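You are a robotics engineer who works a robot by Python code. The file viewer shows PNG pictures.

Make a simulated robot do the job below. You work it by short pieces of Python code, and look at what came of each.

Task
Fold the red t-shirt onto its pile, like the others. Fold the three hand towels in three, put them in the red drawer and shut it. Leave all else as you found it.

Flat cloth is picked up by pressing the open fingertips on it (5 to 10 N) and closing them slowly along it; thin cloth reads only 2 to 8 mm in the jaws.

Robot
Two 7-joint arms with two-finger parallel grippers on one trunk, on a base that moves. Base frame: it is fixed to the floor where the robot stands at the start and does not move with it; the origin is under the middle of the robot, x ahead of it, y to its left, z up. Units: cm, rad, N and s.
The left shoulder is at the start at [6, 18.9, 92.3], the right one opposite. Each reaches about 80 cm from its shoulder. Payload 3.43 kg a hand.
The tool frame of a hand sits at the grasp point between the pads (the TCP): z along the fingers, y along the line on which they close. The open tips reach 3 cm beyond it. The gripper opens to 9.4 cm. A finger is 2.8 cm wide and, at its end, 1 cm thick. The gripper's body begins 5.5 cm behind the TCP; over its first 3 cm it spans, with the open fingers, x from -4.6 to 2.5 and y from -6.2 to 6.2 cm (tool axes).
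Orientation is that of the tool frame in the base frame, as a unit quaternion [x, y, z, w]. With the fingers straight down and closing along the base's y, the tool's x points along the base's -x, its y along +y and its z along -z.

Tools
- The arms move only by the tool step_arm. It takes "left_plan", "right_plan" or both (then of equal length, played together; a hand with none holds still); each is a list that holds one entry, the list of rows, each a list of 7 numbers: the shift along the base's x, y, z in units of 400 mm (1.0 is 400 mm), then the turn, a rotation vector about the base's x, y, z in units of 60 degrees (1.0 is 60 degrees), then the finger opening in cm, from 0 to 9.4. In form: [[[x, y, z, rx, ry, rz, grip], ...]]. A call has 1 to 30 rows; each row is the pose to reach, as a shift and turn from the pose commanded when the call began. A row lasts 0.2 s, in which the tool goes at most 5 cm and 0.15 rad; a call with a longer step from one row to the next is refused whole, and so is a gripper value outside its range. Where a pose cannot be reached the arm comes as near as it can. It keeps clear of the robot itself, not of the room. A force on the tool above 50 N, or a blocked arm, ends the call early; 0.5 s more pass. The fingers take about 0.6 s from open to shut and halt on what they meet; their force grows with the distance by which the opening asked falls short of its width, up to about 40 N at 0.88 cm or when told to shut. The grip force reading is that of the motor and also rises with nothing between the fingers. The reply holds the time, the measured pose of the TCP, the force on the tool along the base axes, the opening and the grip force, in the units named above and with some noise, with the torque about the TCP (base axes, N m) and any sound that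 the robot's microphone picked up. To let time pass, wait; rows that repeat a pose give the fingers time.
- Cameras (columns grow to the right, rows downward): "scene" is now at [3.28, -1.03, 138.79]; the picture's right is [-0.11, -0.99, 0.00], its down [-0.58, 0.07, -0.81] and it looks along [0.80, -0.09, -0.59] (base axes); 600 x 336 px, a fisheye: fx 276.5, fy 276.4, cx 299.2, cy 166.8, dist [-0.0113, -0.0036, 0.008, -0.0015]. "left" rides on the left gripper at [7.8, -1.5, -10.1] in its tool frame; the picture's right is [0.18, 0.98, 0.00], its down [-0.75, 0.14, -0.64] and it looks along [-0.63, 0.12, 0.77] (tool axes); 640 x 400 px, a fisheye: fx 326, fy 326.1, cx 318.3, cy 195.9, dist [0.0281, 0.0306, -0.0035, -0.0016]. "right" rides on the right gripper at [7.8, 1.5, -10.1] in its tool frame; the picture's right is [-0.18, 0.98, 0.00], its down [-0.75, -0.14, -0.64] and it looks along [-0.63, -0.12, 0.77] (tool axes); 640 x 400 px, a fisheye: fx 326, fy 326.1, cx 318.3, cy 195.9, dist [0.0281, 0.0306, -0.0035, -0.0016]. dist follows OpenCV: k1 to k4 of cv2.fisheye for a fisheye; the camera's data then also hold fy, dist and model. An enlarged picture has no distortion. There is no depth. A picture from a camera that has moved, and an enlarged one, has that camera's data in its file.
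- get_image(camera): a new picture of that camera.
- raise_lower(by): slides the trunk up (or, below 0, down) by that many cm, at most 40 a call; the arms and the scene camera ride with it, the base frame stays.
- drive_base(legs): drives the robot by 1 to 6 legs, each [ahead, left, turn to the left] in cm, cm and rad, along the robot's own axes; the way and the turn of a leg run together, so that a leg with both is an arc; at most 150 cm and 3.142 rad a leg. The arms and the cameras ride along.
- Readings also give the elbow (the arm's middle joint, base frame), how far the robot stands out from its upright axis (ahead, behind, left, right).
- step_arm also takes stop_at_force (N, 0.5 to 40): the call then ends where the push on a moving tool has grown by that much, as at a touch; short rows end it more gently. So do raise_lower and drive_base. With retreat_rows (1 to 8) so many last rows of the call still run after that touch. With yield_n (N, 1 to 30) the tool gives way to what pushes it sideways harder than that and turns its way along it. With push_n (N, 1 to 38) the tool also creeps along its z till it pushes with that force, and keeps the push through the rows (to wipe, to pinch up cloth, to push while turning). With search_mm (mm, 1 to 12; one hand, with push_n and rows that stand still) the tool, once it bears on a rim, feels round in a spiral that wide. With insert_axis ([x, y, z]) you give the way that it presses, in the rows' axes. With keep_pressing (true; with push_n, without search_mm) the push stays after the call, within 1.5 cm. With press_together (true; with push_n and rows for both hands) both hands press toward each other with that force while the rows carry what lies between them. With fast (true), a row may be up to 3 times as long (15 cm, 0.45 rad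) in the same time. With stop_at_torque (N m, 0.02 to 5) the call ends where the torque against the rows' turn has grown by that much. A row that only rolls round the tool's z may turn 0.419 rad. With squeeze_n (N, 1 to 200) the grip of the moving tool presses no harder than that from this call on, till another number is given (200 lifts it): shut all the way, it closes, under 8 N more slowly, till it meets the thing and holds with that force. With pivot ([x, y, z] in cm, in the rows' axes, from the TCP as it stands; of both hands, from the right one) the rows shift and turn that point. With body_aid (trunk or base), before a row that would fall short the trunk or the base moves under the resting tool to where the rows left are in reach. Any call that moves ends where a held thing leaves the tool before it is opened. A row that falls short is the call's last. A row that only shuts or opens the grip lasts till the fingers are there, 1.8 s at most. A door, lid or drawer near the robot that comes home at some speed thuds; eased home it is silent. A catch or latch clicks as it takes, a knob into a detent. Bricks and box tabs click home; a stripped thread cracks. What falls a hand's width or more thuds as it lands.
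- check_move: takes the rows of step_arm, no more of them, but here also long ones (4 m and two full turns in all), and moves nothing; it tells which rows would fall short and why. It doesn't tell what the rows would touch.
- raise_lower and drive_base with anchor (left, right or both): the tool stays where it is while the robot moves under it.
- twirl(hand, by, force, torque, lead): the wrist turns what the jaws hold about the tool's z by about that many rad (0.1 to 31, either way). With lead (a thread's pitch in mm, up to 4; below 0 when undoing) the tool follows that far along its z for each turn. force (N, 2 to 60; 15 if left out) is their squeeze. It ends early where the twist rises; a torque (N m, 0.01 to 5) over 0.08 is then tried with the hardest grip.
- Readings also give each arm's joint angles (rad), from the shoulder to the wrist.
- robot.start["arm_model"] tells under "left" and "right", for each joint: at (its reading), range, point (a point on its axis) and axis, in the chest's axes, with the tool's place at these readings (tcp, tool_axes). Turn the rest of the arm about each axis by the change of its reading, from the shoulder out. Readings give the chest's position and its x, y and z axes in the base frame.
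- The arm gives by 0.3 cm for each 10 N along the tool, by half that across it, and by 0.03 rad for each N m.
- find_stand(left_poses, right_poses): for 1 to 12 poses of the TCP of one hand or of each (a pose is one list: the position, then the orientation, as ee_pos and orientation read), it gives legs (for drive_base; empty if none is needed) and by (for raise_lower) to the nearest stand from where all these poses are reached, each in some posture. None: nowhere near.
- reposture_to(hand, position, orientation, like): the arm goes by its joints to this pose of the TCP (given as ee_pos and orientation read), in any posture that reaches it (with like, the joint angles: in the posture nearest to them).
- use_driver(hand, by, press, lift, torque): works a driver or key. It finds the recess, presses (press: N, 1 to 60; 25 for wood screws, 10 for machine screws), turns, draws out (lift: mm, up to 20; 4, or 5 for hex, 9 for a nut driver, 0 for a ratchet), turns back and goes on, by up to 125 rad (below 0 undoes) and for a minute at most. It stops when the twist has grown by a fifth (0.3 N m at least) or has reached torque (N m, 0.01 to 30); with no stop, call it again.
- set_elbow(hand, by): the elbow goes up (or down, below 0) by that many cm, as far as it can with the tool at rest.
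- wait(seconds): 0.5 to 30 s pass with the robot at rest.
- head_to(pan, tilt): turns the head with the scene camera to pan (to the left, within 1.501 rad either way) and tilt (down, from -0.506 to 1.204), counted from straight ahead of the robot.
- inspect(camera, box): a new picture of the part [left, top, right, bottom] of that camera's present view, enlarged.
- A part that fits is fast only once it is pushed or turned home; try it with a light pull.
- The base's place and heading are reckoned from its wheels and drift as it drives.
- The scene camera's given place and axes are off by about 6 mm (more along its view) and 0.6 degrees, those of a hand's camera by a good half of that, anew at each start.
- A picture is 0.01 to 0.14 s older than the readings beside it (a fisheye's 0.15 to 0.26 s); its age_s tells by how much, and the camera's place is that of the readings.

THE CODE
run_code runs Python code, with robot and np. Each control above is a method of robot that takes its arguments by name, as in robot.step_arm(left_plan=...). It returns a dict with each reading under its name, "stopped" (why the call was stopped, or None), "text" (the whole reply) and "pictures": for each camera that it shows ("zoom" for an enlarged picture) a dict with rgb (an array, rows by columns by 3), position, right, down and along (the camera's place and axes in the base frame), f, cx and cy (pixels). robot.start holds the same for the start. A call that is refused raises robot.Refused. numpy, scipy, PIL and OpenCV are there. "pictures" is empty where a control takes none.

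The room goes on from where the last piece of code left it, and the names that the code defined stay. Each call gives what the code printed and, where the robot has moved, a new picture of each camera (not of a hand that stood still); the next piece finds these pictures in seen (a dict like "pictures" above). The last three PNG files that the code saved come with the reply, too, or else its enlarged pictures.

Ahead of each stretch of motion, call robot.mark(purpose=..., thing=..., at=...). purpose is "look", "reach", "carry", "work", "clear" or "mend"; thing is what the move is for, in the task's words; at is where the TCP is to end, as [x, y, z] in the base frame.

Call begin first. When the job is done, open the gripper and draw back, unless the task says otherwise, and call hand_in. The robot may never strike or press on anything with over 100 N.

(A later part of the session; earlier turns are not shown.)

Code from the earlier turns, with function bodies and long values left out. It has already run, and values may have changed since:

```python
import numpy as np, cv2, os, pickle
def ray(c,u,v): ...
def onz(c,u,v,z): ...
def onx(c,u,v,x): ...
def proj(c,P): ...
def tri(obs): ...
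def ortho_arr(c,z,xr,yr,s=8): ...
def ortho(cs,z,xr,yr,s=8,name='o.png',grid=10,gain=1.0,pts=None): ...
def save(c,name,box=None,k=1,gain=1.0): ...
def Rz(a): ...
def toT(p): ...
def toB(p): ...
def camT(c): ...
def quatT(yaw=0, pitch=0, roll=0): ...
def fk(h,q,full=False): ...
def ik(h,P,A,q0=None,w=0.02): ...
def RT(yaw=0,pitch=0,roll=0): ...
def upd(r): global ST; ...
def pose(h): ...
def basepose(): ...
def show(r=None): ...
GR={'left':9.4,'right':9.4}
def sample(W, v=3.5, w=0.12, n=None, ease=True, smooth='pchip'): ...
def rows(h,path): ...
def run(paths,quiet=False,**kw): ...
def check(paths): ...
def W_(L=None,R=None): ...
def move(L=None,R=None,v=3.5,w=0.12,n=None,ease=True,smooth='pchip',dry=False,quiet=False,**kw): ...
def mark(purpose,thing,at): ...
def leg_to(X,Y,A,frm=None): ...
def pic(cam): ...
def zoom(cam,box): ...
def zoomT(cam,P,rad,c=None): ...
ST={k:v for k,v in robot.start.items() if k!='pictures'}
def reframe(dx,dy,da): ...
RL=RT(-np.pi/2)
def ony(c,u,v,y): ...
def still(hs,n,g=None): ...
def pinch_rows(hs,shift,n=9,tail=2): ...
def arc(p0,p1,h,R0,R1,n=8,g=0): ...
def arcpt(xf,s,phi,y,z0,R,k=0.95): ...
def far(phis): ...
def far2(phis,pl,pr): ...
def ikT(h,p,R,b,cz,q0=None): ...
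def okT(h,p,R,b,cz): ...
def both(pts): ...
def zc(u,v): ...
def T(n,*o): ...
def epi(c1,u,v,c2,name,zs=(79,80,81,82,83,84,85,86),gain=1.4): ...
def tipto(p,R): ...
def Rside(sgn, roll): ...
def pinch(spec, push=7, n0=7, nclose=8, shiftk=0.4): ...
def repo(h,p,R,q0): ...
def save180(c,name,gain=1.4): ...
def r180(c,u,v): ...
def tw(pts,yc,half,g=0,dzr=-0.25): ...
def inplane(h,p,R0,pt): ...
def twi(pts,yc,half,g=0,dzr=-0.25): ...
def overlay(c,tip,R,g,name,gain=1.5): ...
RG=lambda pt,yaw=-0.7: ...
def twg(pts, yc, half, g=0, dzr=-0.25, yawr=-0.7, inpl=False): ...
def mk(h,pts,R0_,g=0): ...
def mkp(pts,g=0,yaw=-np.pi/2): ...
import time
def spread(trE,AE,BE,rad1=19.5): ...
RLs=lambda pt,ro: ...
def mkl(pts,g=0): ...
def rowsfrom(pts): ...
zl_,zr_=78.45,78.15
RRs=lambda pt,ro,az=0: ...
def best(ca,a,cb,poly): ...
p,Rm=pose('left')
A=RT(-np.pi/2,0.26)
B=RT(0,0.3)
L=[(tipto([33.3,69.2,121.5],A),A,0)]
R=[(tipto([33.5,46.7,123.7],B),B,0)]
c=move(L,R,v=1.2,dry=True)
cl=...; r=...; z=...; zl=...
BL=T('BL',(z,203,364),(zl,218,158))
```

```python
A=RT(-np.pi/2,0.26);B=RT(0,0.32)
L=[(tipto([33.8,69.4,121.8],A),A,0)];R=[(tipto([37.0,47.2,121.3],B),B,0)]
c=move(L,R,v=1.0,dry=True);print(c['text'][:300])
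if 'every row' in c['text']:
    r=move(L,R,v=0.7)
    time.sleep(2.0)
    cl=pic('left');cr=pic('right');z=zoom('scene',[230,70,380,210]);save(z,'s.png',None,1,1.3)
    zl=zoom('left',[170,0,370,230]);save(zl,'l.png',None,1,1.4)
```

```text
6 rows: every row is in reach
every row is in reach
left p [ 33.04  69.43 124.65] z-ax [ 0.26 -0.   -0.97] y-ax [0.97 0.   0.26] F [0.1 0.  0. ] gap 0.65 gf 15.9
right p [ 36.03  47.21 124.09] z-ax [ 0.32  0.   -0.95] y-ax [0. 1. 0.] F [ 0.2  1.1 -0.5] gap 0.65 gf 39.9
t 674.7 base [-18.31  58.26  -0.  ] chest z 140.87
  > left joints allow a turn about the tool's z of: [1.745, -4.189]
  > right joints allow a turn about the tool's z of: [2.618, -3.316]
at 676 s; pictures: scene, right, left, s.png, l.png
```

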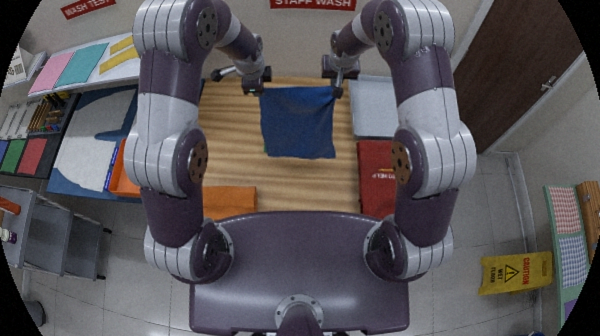

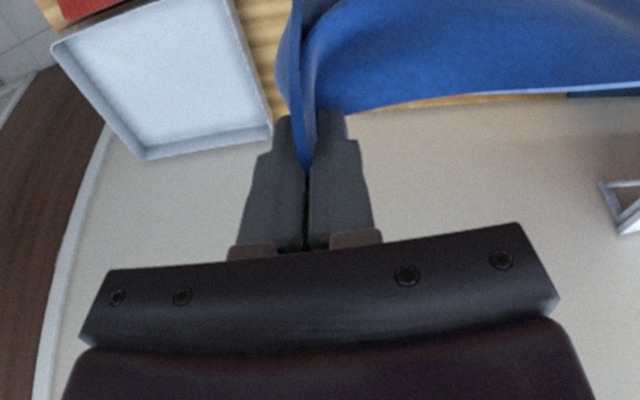

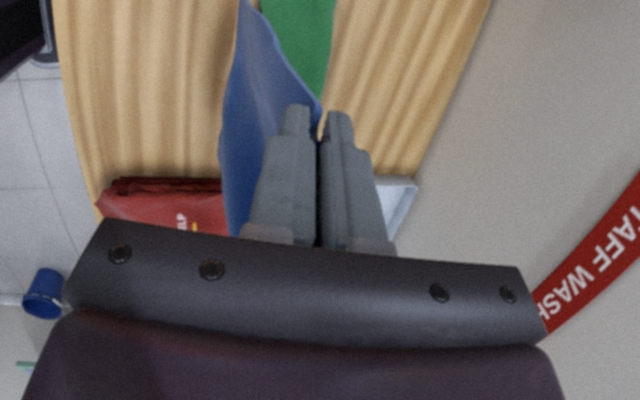

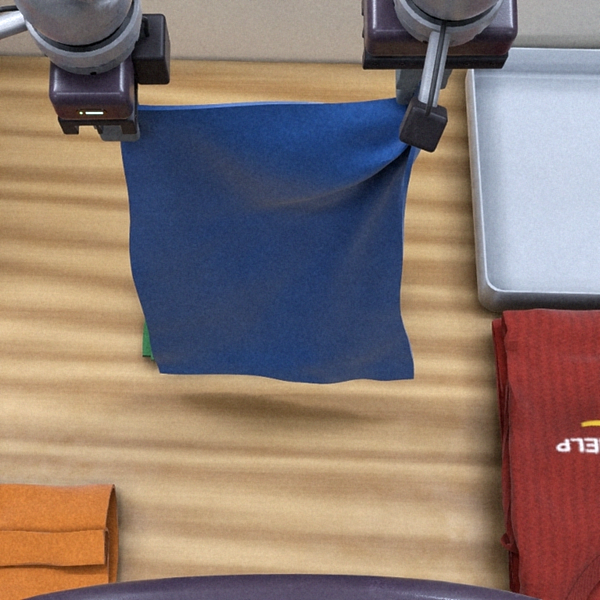

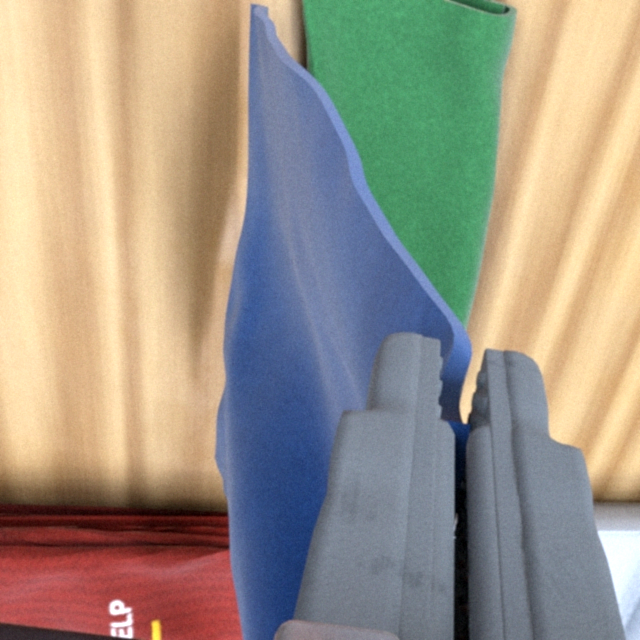

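```python
BL=T('BL',(z,160,373),(zl,259,7));BR=T('BR',(z,414,379),(zl,217,460))
def mkr(pts,g=0,yaw=0):
    W=[]
    for q in pts:
        A=RT(yaw,q[3]);W.append((tipto(q[:3],A),A,q[4] if len(q)>4 else g))
    return W
lp=[(31.5,69.4,120.0,.22),(27.5,69.4,117.2,.16),(18,69.4,107.8,.03),(9.5,69.4,98.5,-.1),(7.2,69.4,93.5,-.14)]
rp=[(34,47.2,119.5,.26),(29,47.1,116.8,.18),(18.6,47.0,107.5,.03),(9.7,47.0,98.2,-.1),(7.2,47.0,93.2,-.14)]
L=mk('left',lp,RL);R=mk('right',rp,RT(0))
c=move(L,R,v=2.4,dry=True);print(c['text'][:600])
```

```text
BL [32.49 71.06 80.52] [0.06, 0.06]
BR [29.66 43.53 84.94] [0.03, 0.03]
19 rows: every row is in reach
every row is in reach
at 676 s; pictures: scene
```

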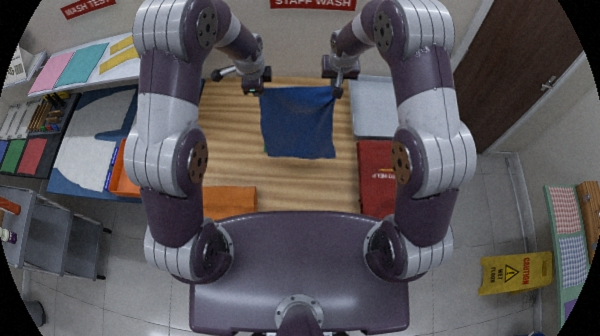

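```python
lp=[(31.8,69.0,120.3,.22),(27.8,68.8,117.4,.16),(18.3,68.8,107.9,.03),(9.8,68.8,98.5,-.1),(7.4,68.8,93.5,-.14)]
rp=[(35,46.9,118.2,.26),(30,46.6,115.0,.18),(19.3,46.5,105.6,.03),(10.2,46.5,96.3,-.1),(7.6,46.5,91.5,-.14)]
print([round(float(np.linalg.norm(np.array(a[:3])-b[:3])),1) for a,b in zip(lp,rp)])
L=mk('left',lp,RL);R=mk('right',rp,RT(0))
c=move(L,R,v=2.2,dry=True);print(c['text'][:400])
if 'every row' in c['text']:
    mark('work','blue hand towel',L[-1][0])
    r=move(L,R,v=2.2)
    cl=pic('left');cr=pic('right');z=zoom('scene',[235,130,375,230]);save(z,'s.png',None,1,1.3)
    ortho([cl],78.8,(-2,40),(38,80),s=16,name='o.png',grid=5,gain=1.4)
    ortho([cr],78.8,(-2,40),(38,80),s=16,name='o2.png',grid=5,gain=1.4)
```

```text
[22.4, 22.4, 22.4, 22.4, 22.4]
21 rows: every row is in reach
every row is in reach
left p [ 7.76 68.53 96.51] z-ax [-0.13  0.06 -0.99] y-ax [ 0.99  0.   -0.13] F [-0.2 -0.5 -0.5] gap 0.63 gf 14.2
right p [ 7.99 46.62 94.54] z-ax [-0.13 -0.05 -0.99] y-ax [ 0.    1.   -0.05] F [ 0.4  0.1 -0.3] gap 0.65 gf 39.6
t 680.6 base [-18.31  58.26  -0.  ] chest z 140.87
  > left joints allow a turn about the tool's z of: [4.712, -6.283]
  > right joints allow a turn about the tool's z of: [5.411, -6.109]
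at 682 s; pictures: scene, right, left, s.png, o.png, o2.png
```

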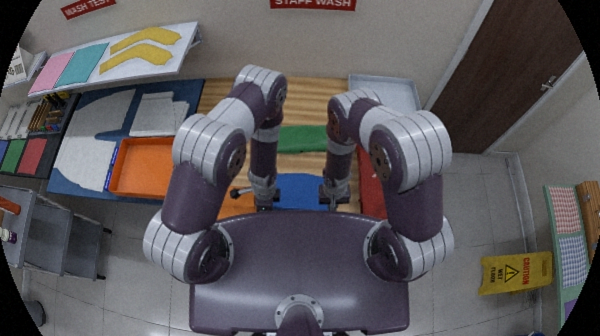

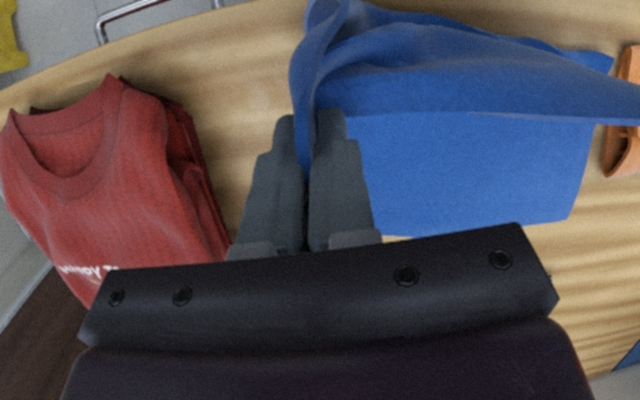

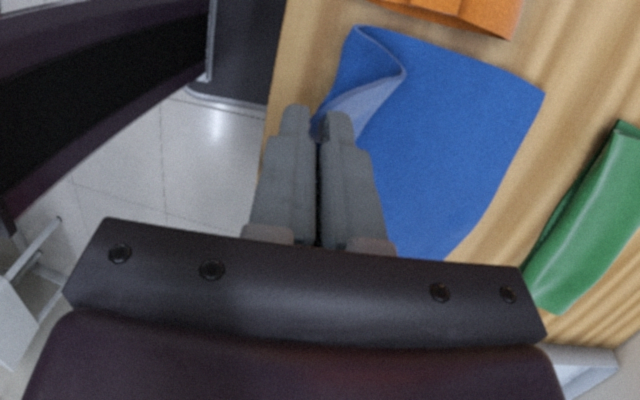

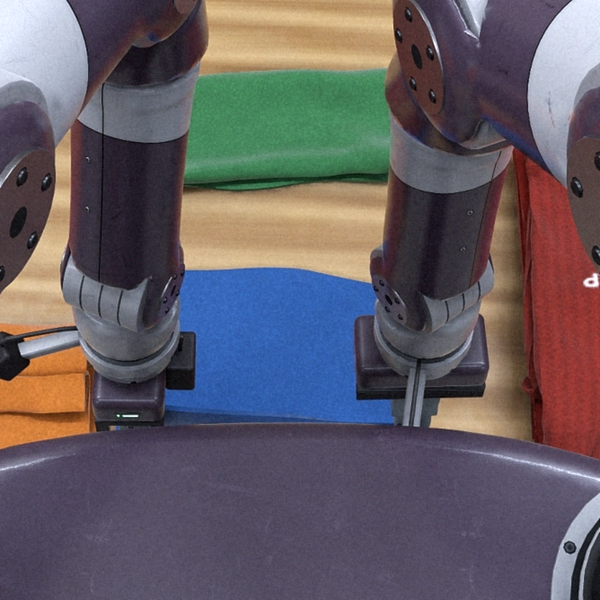

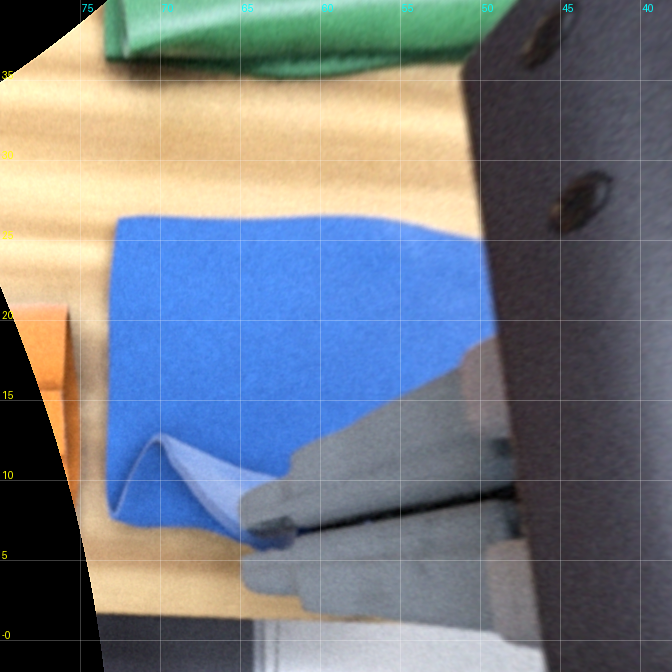

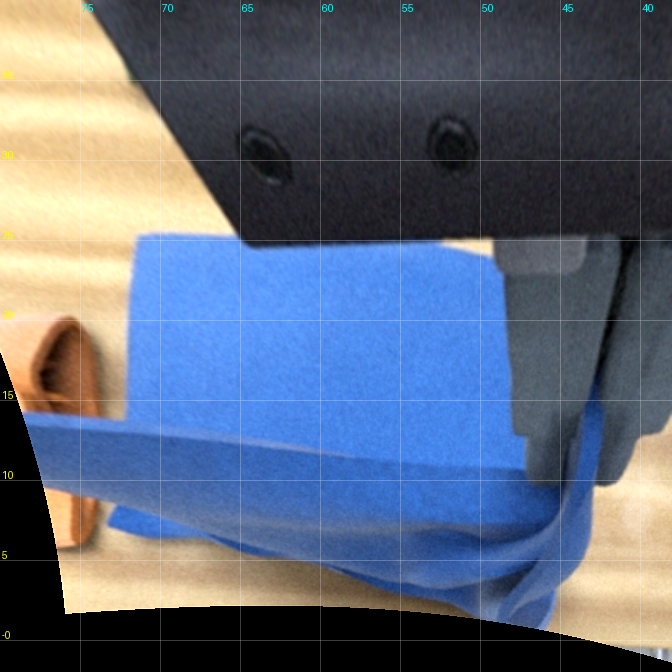

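```python
zl=zoom('left',[470,60,570,160]);save(zl,'a.png',None,1,1.4)
lp=[(13,69.2,95.5,-.16),(20,69.6,97.3,-.2)]
rp=[(12.4,47.0,93.5,-.16),(18.6,47.4,95.3,-.2)]
L=mk('left',lp,RL);R=mk('right',rp,RT(0))
c=move(L,R,v=1.8,dry=True);print(c['text'][:400])
if 'every row' in c['text']:
    mark('work','blue hand towel',L[-1][0])
    r=move(L,R,v=1.6)
    cl=pic('left');cr=pic('right');z=zoom('scene',[235,130,375,230]);save(z,'s.png',None,1,1.3)
    ortho([cl],79.0,(-2,40),(38,80),s=16,name='o.png',grid=5,gain=1.4)
```

```text
10 rows: every row is in reach
every row is in reach
left p [ 20.58  69.46 100.24] z-ax [-0.19  0.05 -0.98] y-ax [ 0.98  0.   -0.19] F [-0.4 -1.2 -0.9] gap 0.63 gf 15.1
right p [19.09 47.57 98.19] z-ax [-0.19 -0.05 -0.98] y-ax [-0.01  1.   -0.05] F [ 0.7  0.2 -0.8] gap 0.65 gf 39.6
t 684.7 base [-18.31  58.26  -0.  ] chest z 141.22
  > left joints allow a turn about the tool's z of: [1.571, -4.363]
  > right joints allow a turn about the tool's z of: [2.618, -3.142]
at 686 s; pictures: scene, right, left, a.png, s.png, o.png
```

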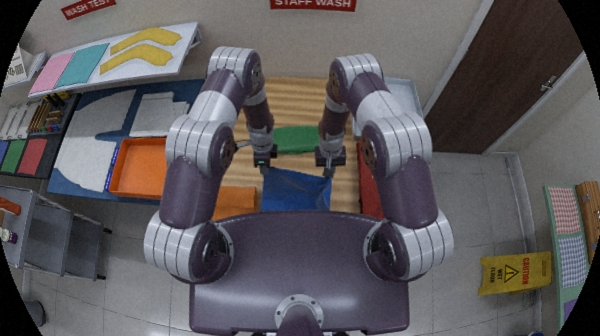

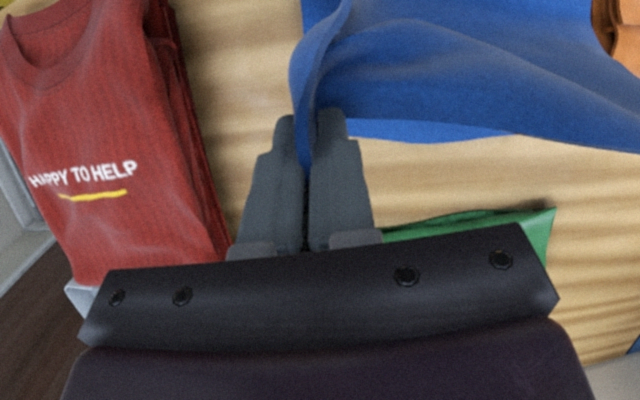

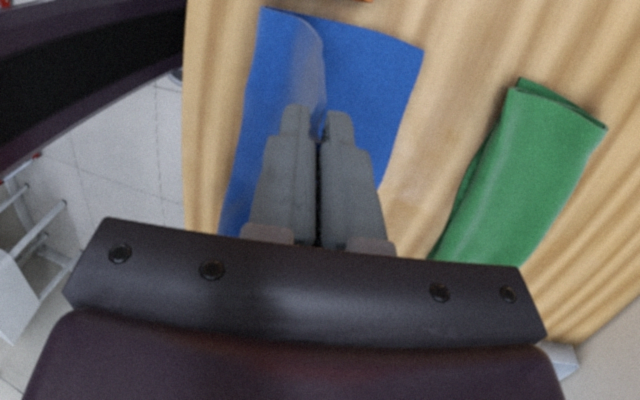

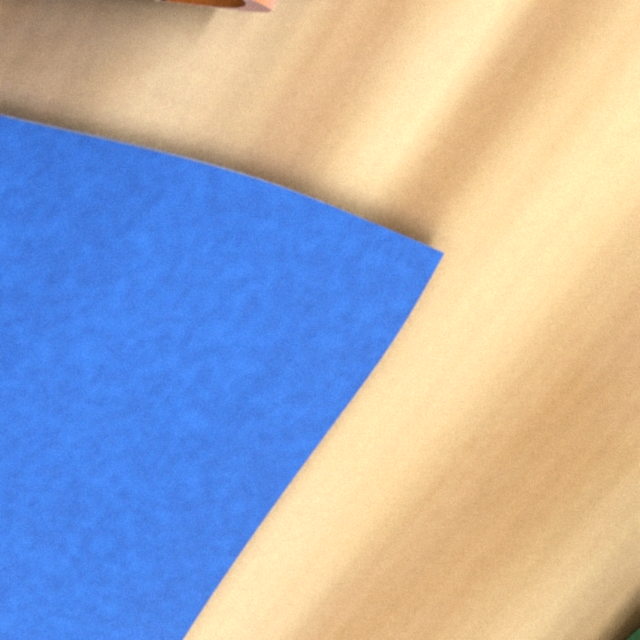

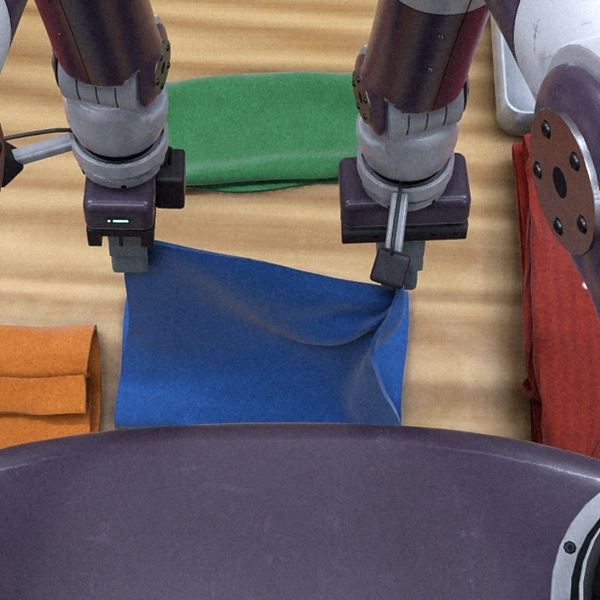

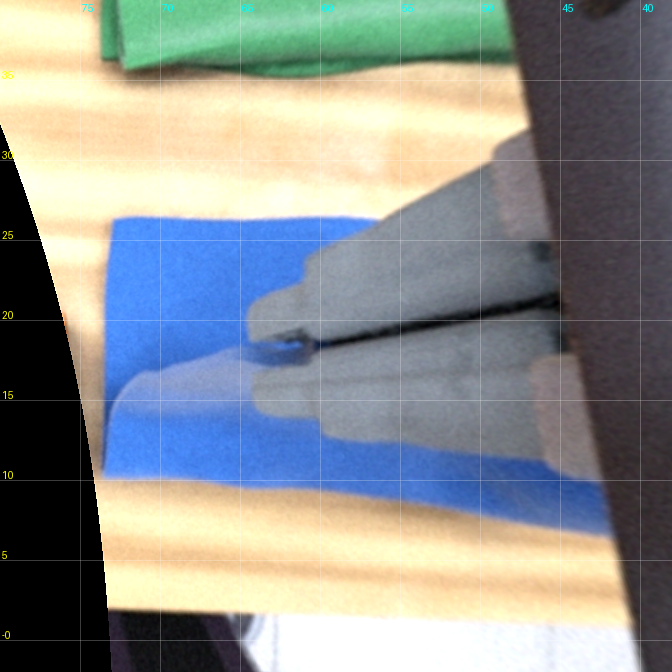

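```python
lp=[(25,69.6,97.3,-.16)];rp=[(27.3,47.4,97.2,-.16)]
L=mk('left',lp,RL);R=mk('right',rp,RT(0))
c=move(L,R,v=1.6,dry=True);print(c['text'][:400])
if 'every row' in c['text']:
    r=move(L,R,v=1.4)
    cl=pic('left');cr=pic('right');z=zoom('scene',[235,130,375,230]);save(z,'s.png',None,1,1.3)
    ortho([cl],79.0,(-2,40),(38,80),s=16,name='o.png',grid=5,gain=1.4)
    ortho([z],79.3,(5,40),(38,80),s=16,name='o2.png',grid=5,gain=1.4)
```

```text
8 rows: every row is in reach
every row is in reach
left p [ 25.51  69.54 100.25] z-ax [-0.16  0.03 -0.99] y-ax [ 0.99  0.   -0.16] F [-0.5 -0.6 -0.5] gap 0.63 gf 15.0
right p [ 27.84  47.48 100.11] z-ax [-0.16 -0.04 -0.99] y-ax [ 0.    1.   -0.04] F [ 0.8  0.3 -0.6] gap 0.65 gf 39.6
t 691.5 base [-18.31  58.26  -0.  ] chest z 141.22
  > left joints allow a turn about the tool's z of: [1.571, -4.363]
  > right joints allow a turn about the tool's z of: [2.793, -3.142]
at 692 s; pictures: scene, right, left, s.png, o.png, o2.png
```

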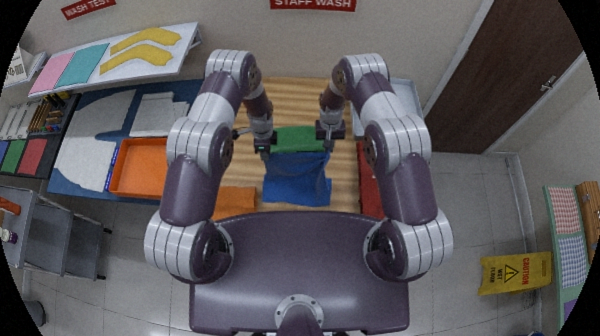

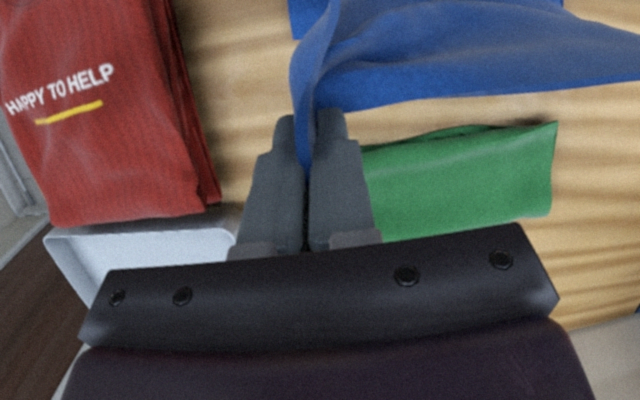

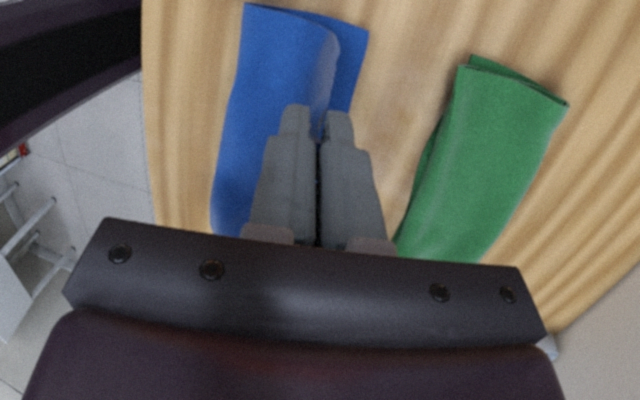

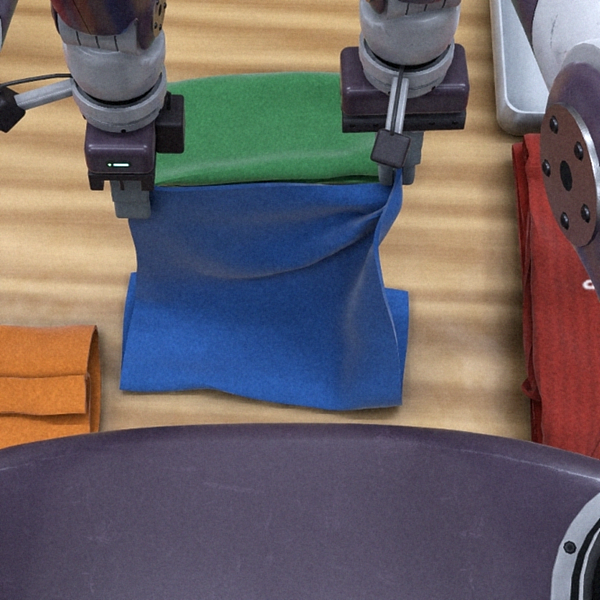

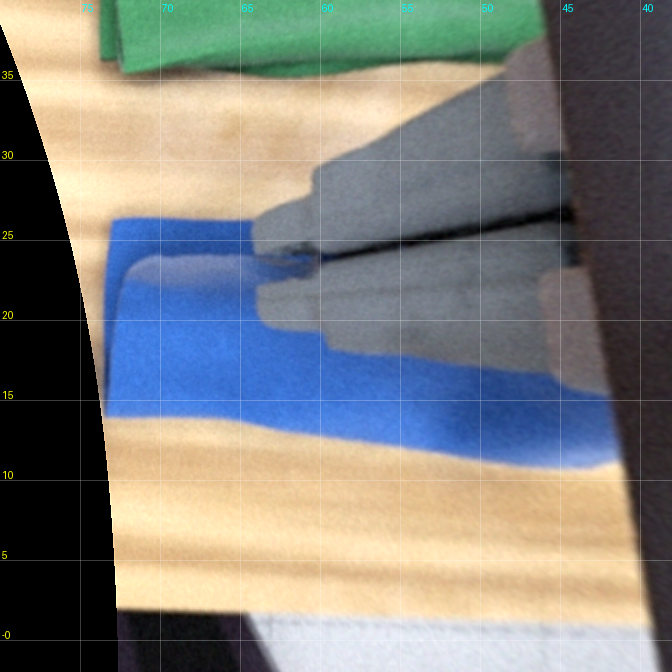

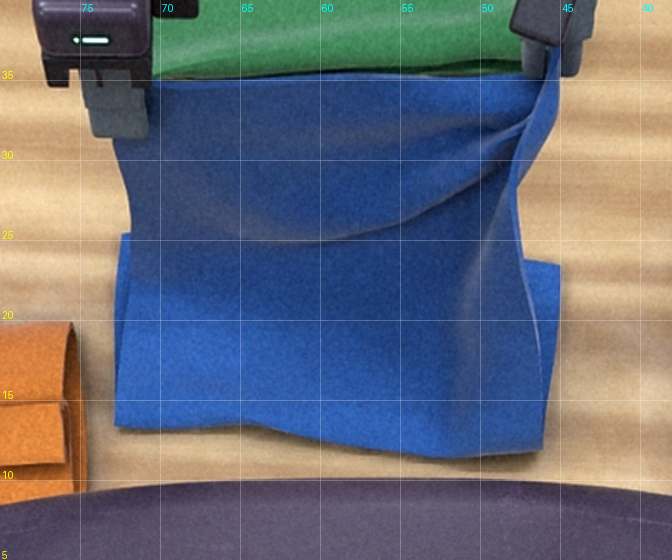

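```python
lp=[(28.3,69.6,93.5,-.16,0),(26.5,69.6,87.5,-.16,0),(23.5,69.6,82.3,-.16,0),(23.5,69.6,82.3,-.16,0),(23.7,69.7,82.8,-.16,2.6),(23.7,70,88,-.14,4.2),(19,70.3,89,-.03,4.8)]
rp=[(30.3,47.4,93,-.16,0),(28,47.4,87,-.16,0),(24.5,47.4,82,-.16,0),(24.5,47.4,82,-.16,0),(24.7,47.4,82.5,-.16,2.6),(24.5,47.6,88,-.14,4.2),(18,48.0,89,-.03,4.8)]
L=mk('left',lp,RL);R=mk('right',rp,RT(0))
for i,yw in ((5,-0.3),(6,-np.pi/2)):
    Bq=inplane('right',rp[i][:3],RT(yw),rp[i][3]);R[i]=(tipto(rp[i][:3],Bq),Bq,rp[i][4])
c=move(L[:3],R[:3],v=1.8,dry=True);print(c['text'][:400])
if 'every row' in c['text']:
    mark('work','blue hand towel',L[2][0])
    r=move(L[:3],R[:3],v=1.7,quiet=True)
    c=move(L[4:],R[4:],v=2.0,w=0.14,dry=True);print(c['text'][:400])
    if 'every row' in c['text']:
        mark('clear','blue hand towel',L[-1][0])
        r=move(L[4:],R[4:],v=2.0,w=0.14)
    cl=pic('left');cr=pic('right');z=zoom('scene',[235,130,375,230]);save(z,'s.png',None,1,1.3)
    ortho([cl],79.2,(2,40),(38,80),s=16,name='o.png',grid=5,gain=1.4)
    ortho([cr],79.2,(2,40),(38,60),s=16,name='o2.png',grid=5,gain=1.4)
```

```text
12 rows: every row is in reach
every row is in reach
15 rows: every row is in reach
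every row is in reach
left p [19.06 70.24 92.  ] z-ax [-0.03  0.01 -1.  ] y-ax [ 1.    0.01 -0.03] F [-0.7  0.1  0. ] gap 4.77 gf 0.1
right p [18.06 47.99 92.05] z-ax [-0.03 -0.01 -1.  ] y-ax [ 1.    0.   -0.03] F [ 0.2 -0.2 -0.5] gap 4.85 gf 0.3
t 699.0 base [-18.31  58.26  -0.  ] chest z 141.21
  > left joints allow a turn about the tool's z of: [4.363, -6.283]
  > right joints allow a turn about the tool's z of: [4.014, -6.283]
at 699 s; pictures: scene, right, left, s.png, o.png, o2.png
```

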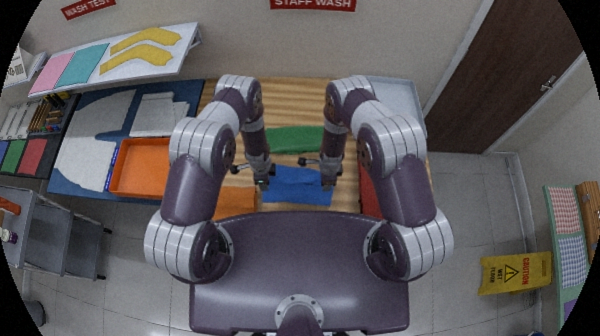

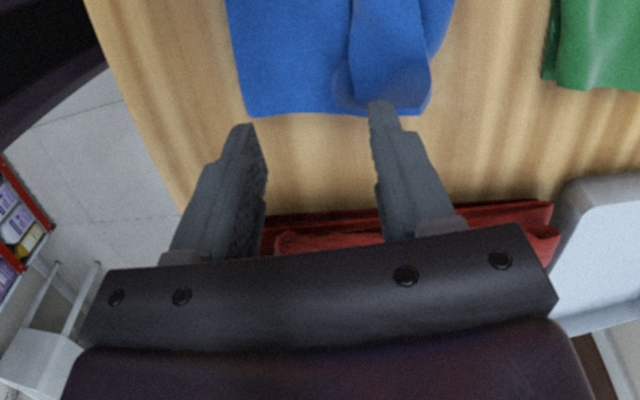

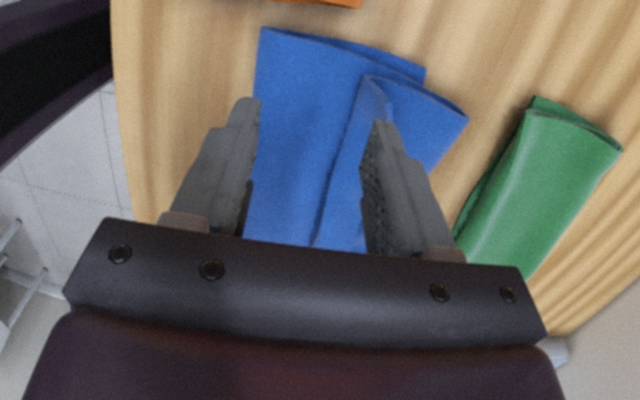

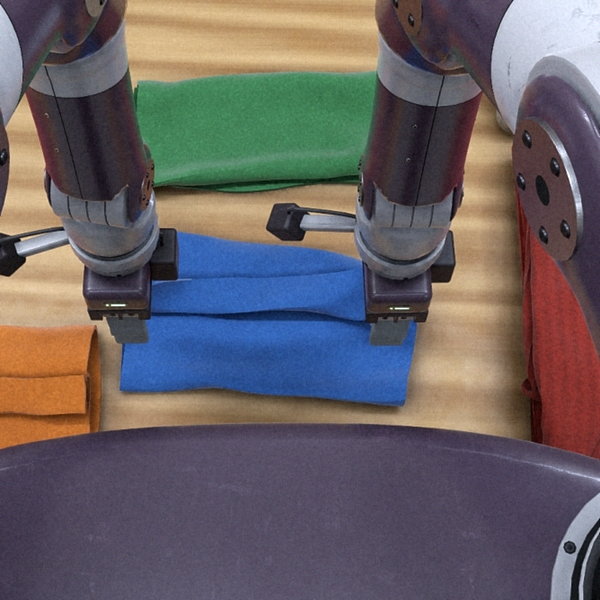

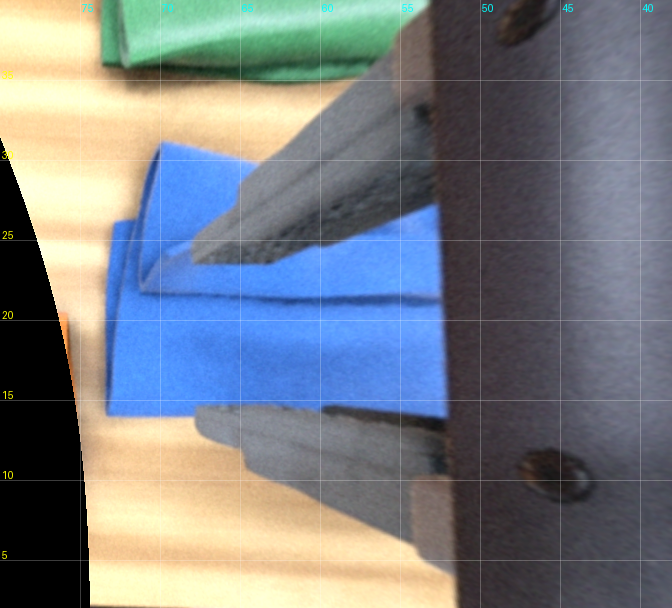

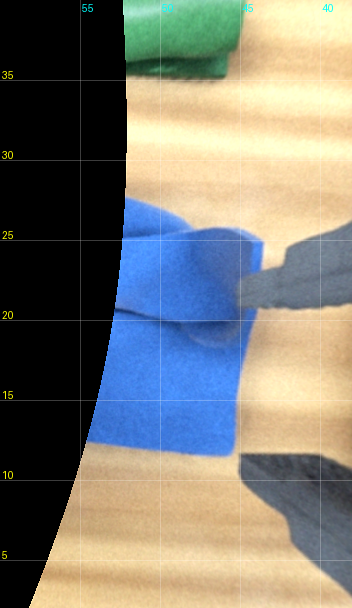

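```python
A=RT(-np.pi/2-0.07,0.1)
L=[(tipto([15.9,71.2,83.5],A),A,4.8),(tipto([15.7,71.3,79.9],A),A,4.8)];R=[(tipto([13.8,47.4,83.3],A),A,4.8),(tipto([13.5,47.4,79.7],A),A,4.8)]
c=move(L,R,v=2,dry=True);print(c['text'][:300])
mark('reach','blue hand towel',L[-1][0])
r=move(L,R,v=1.8)
cl=pic('left');cr=pic('right');save(cl,'l.png',None,1,1.4);save(cr,'r.png',None,1,1.4)
```

```text
8 rows: every row is in reach
every row is in reach
left p [15.45 71.31 82.89] z-ax [ 0.09 -0.   -1.  ] y-ax [ 0.99 -0.07  0.09] F [0.  0.6 0.2] gap 4.77 gf 0.1
right p [13.2  47.4  82.64] z-ax [ 0.1  0.  -1. ] y-ax [ 0.99 -0.07  0.1 ] F [ 0.7  0.  -0.5] gap 4.85 gf 0.1
t 701.1 base [-18.31  58.26  -0.  ] chest z 141.33
  > left joints allow a turn about the tool's z of: [1.396, -6.283]
  > right joints allow a turn about the tool's z of: [3.665, -4.887]
at 701 s; pictures: scene, right, left, l.png, r.png
```

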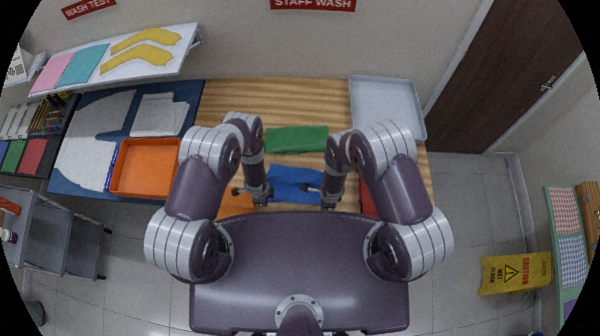

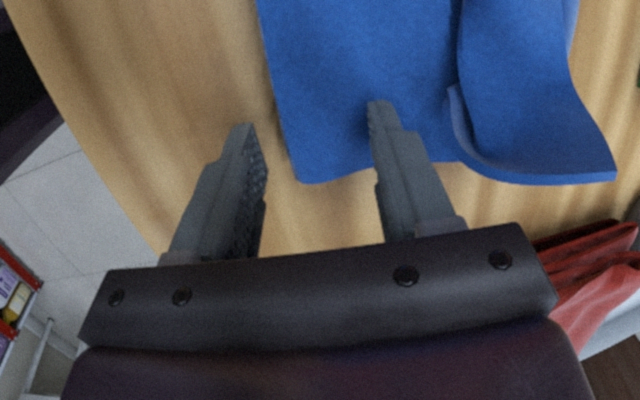

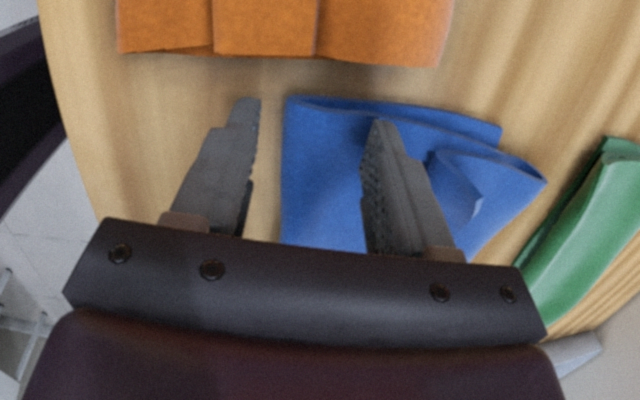

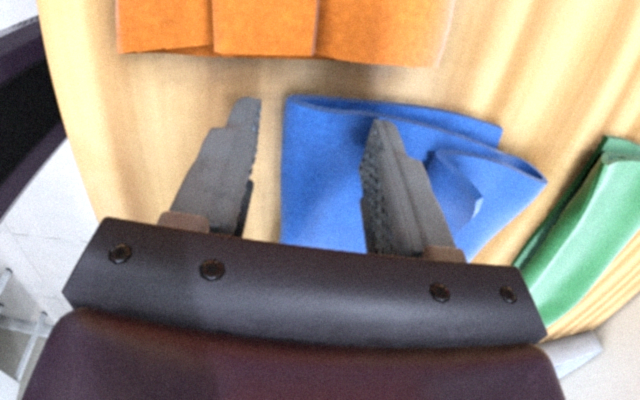

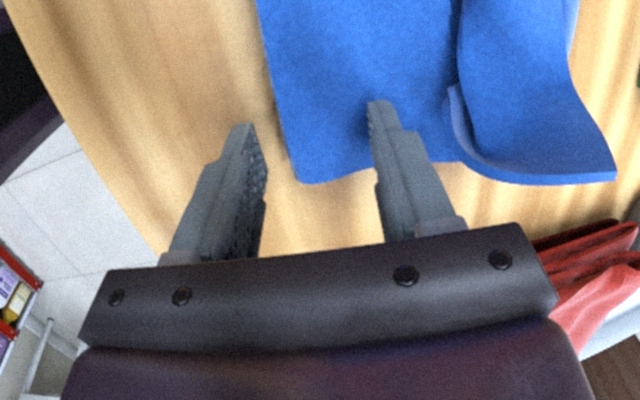

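```python
mark('work','blue hand towel',[17.5,71.3,82])
r=pinch({'left':[1,-0.07,0],'right':[1,-0.07,0]},push=7)
if min(ST['left_finger_gap'],ST['right_finger_gap'])>0.3:
    tl=pose('left')[0]+3*pose('left')[1][:,2];tr=pose('right')[0]+3*pose('right')[1][:,2];print(tl,tr,np.linalg.norm(tl-tr))
    lp=[(tl[0]+.5,tl[1],81,.1),(19.5,70.8,88,.14),(20,70.3,98,.2),(18,70.0,106,.22),(15.5,70.0,110.5,.22)]
    rp=[(tr[0]+.5,tr[1],80.8,.1),(18,47.1,87.8,.14),(19.3,46.6,97.8,.2),(17.8,46.3,105.8,.22),(15.5,46.3,110.3,.22)]
    L=mkp(lp);R=mkp(rp)
    c=move(L,R,v=2.6,dry=True);print(c['text'][:300])
    if 'every row' in c['text']:
        r=move(L,R,v=2.4)
        time.sleep(1.5)
        cl=pic('left');cr=pic('right');z=zoom('scene',[235,120,375,230]);save(z,'s.png',None,1,1.3)
        zl=zoom('left',[195,0,385,150]);save(zl,'l.png',None,1,1.5)
```

```text
left p [17.39 71.18 81.7 ] z-ax [ 0.1 -0.  -1. ] y-ax [ 0.99 -0.07  0.09] F [-2.2 -0.1  6.5] gap 0.78 gf 7.0
right p [15.13 47.3  81.46] z-ax [ 0.1  0.  -1. ] y-ax [ 0.99 -0.07  0.1 ] F [-1.6  2.5  6.5] gap 1.07 gf 38.6
t 704.7 base [-18.31  58.26  -0.  ] chest z 141.32
  > left joints allow a turn about the tool's z of: [1.396, -6.283]
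  > right joints allow a turn about the tool's z of: [3.84, -4.712]
[17.67 71.17 78.71] [15.42 47.3  78.47] 23.978289076952894
15 rows: every row is in reach
every row is in reach
left p [ 14.98  70.   113.26] z-ax [ 0.22 -0.   -0.98] y-ax [ 0.98 -0.    0.22] F [0.1 0.8 0.5] gap 0.73 gf 4.7
right p [ 14.98  46.26 113.08] z-ax [ 0.22 -0.   -0.98] y-ax [ 0.98 -0.    0.22] F [ 0.7  0.2 -0.9] gap 1.05 gf 37.9
t 708.3 base [-18.31  58.26  -0.  ] chest z 141.32
  > left joints allow a turn about the tool's z of: [1.571, -6.283]
  > right joints allow a turn about the tool's z of: [3.84, -4.712]
at 712 s; pictures: scene, right, left, s.png, l.png
```

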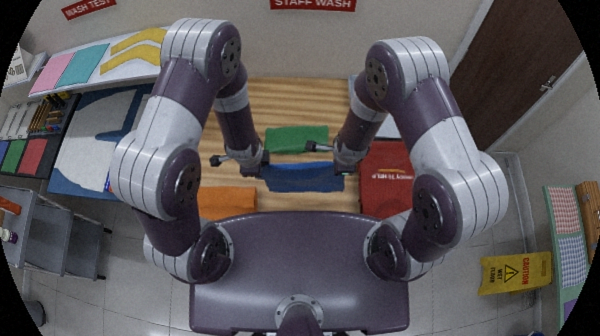

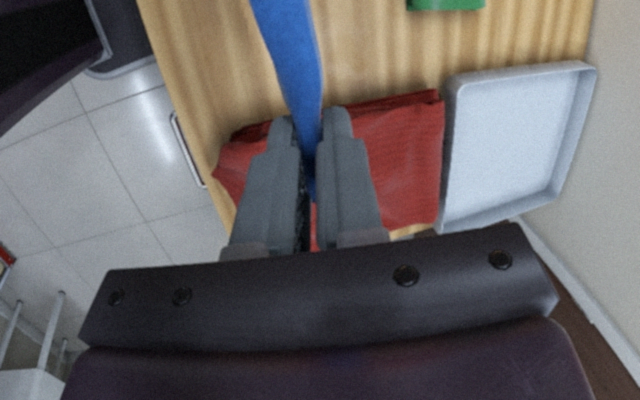

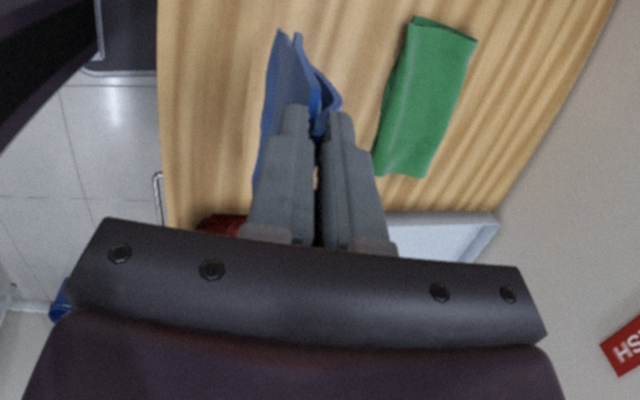

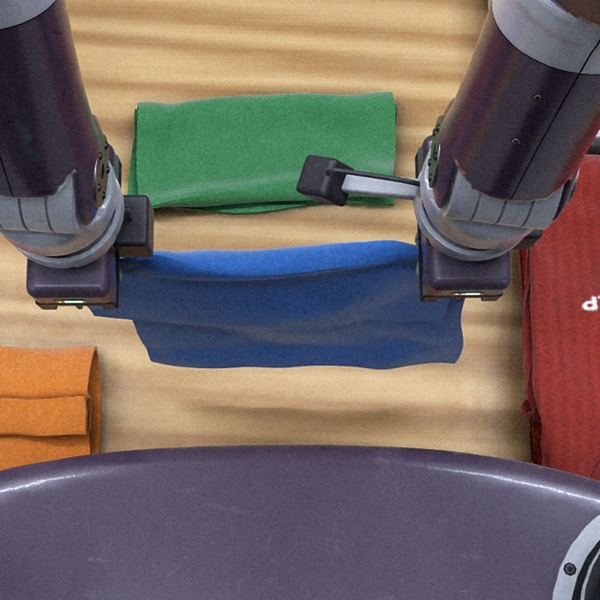

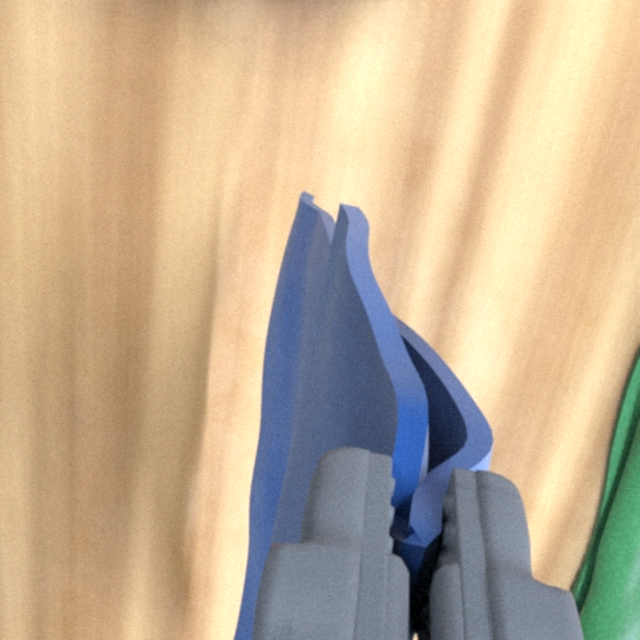

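```python
T('long left',(z,152,361),(zl,306,194));T('short left',(z,94,315),(zl,348,207))
for X in (14,15,16): print(X,onx(z,457,363,X),onx(z,300,366,X))
zs=zoom('scene',[315,150,360,200]);save(zs,'s.png',None,1,1.7)
```

```text
long left [17.1  69.5  83.08] [0.1, 0.1]
short left [15.84 72.62 98.26] [0.18, 0.18]
14 [14.   42.46 91.29] [14.   55.91 90.48]
15 [15.   41.97 88.39] [15.   55.84 87.55]
16 [16.   41.47 85.49] [16.   55.77 84.62]
at 712 s; pictures: s.png
```

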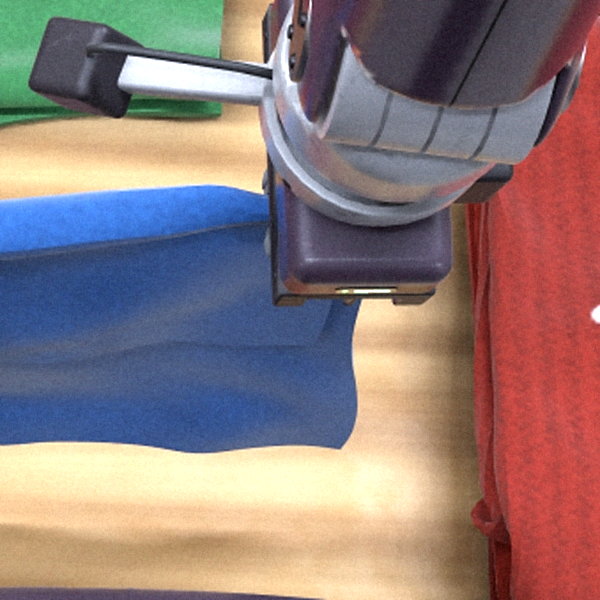

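```python
lp=[(13.8,70.0,zl_+29,.22),(18,70.0,zl_+25.3,.27),(23,70.0,zl_+19.8,.34),(28.5,70.0,zl_+13.8,.42)]
rp=[(13.8,46.5,zr_+26.6,.22),(18,46.5,zr_+22.8,.27),(23,46.5,zr_+17.3,.34),(28.5,46.5,zr_+11.3,.42)]
L=mkp(lp);R=mkp(rp)
c=move(L,R,v=1.6,dry=True);print(c['text'][:300])
if 'every row' in c['text']:
    mark('work','blue hand towel',L[-1][0])
    r=move(L,R,v=1.6)
    cl=pic('left');cr=pic('right');z=zoom('scene',[235,120,375,230]);save(z,'s.png',None,1,1.3)
    ortho([z],78.7,(8,42),(38,80),s=16,name='o.png',grid=5,gain=1.3)
    ortho([cl],78.7,(8,42),(38,80),s=16,name='o2.png',grid=5,gain=1.4)
```

```text
19 rows: every row is in reach
every row is in reach
left p [27.27 69.97 94.9 ] z-ax [ 0.41  0.   -0.91] y-ax [0.91 0.   0.41] F [0.2 1.8 0.8] gap 0.71 gf 3.9
right p [27.26 46.46 92.19] z-ax [ 0.4   0.   -0.91] y-ax [ 0.91 -0.    0.4 ] F [ 0.3  0.  -0.9] gap 1.05 gf 38.0
t 716.4 base [-18.31  58.26  -0.  ] chest z 141.33
  > left joints allow a turn about the tool's z of: [1.396, -5.76]
  > right joints allow a turn about the tool's z of: [3.142, -4.538]
at 717 s; pictures: scene, right, left, s.png, o.png, o2.png
```

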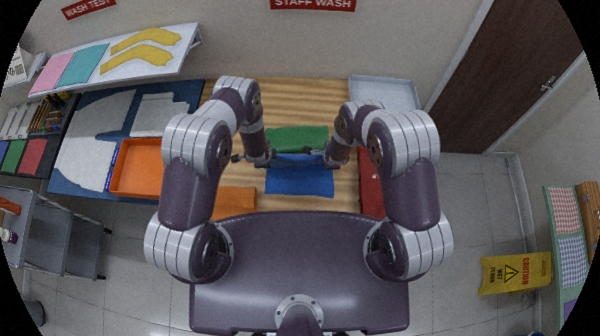

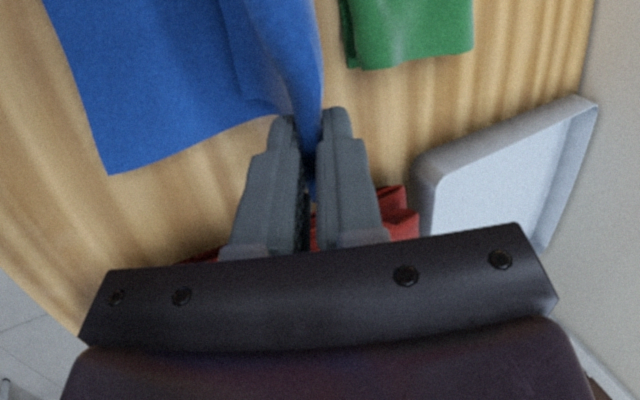

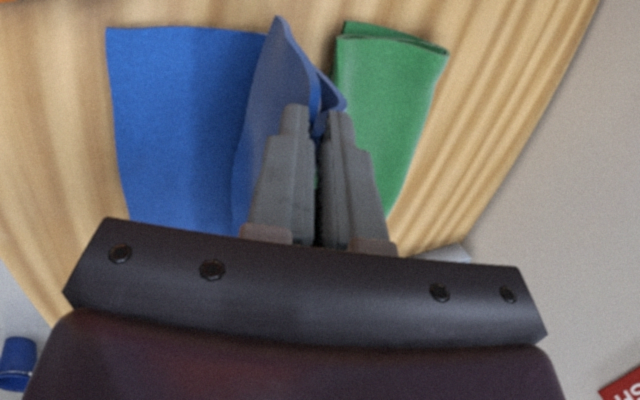

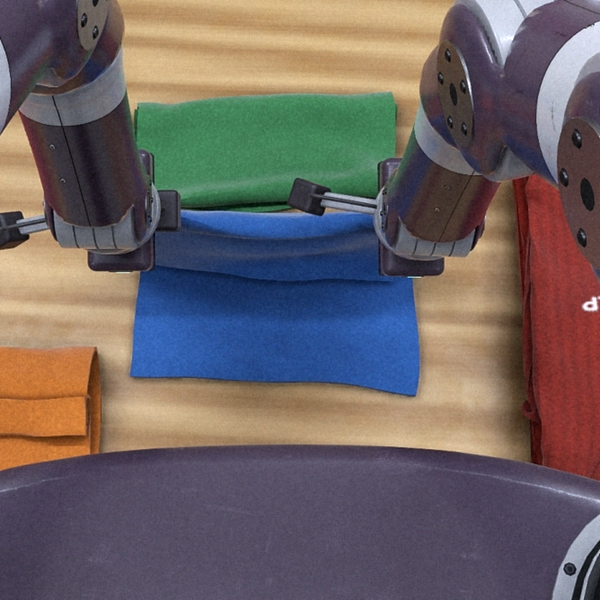

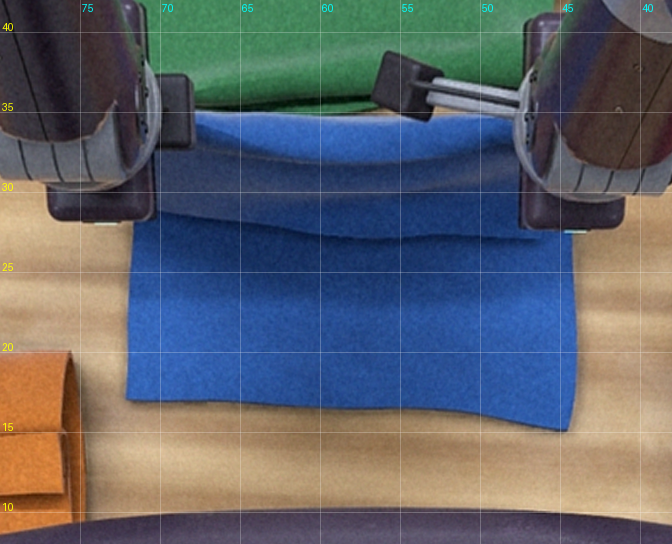

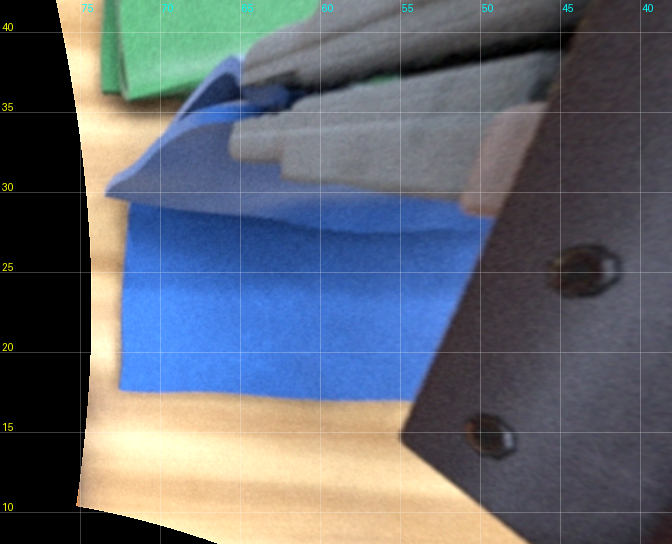

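```python
lp=[(30.8,70.0,zl_+13.4,.42),(30.0,70.1,zl_+11.6,.42),(26.5,70.2,zl_+8.3,.4),(22.3,70.4,zl_+4.7,.38),(19.0,70.5,zl_+2.0,.35)]
rp=[(30.2,46.5,zr_+11.0,.42),(29.8,46.6,zr_+9.3,.42),(26.6,46.7,zr_+6.9,.4),(22.8,46.8,zr_+4.2,.38),(19.9,46.9,zr_+2.1,.35)]
L=mkp(lp);R=mkp(rp)
c=move(L,R,v=1.3,dry=True);print(c['text'][:300])
if 'every row' in c['text']:
    mark('work','blue hand towel',L[-1][0])
    r=move(L,R,v=1.3)
    cl=pic('left');cr=pic('right');z=zoom('scene',[235,120,375,230]);save(z,'s.png',None,1,1.3)
    save(cl,'l.png',(160,0,640,300),2,1.5);save(cr,'r.png',(160,0,640,300),2,1.5)
```

```text
17 rows: every row is in reach
every row is in reach
left p [17.96 70.48 83.3 ] z-ax [ 0.35  0.   -0.94] y-ax [0.94 0.   0.35] F [0.1 1.3 0.9] gap 0.44 gf 40.1
right p [18.89 46.92 83.06] z-ax [ 0.34 -0.   -0.94] y-ax [ 0.94 -0.    0.34] F [ 0.5 -0.2 -0.5] gap 1.05 gf 38.3
t 721.1 base [-18.31  58.26  -0.  ] chest z 141.33
  > left joints allow a turn about the tool's z of: [1.571, -4.538]
  > right joints allow a turn about the tool's z of: [1.745, -4.712]
at 721 s; pictures: scene, right, left, s.png, l.png, r.png
```

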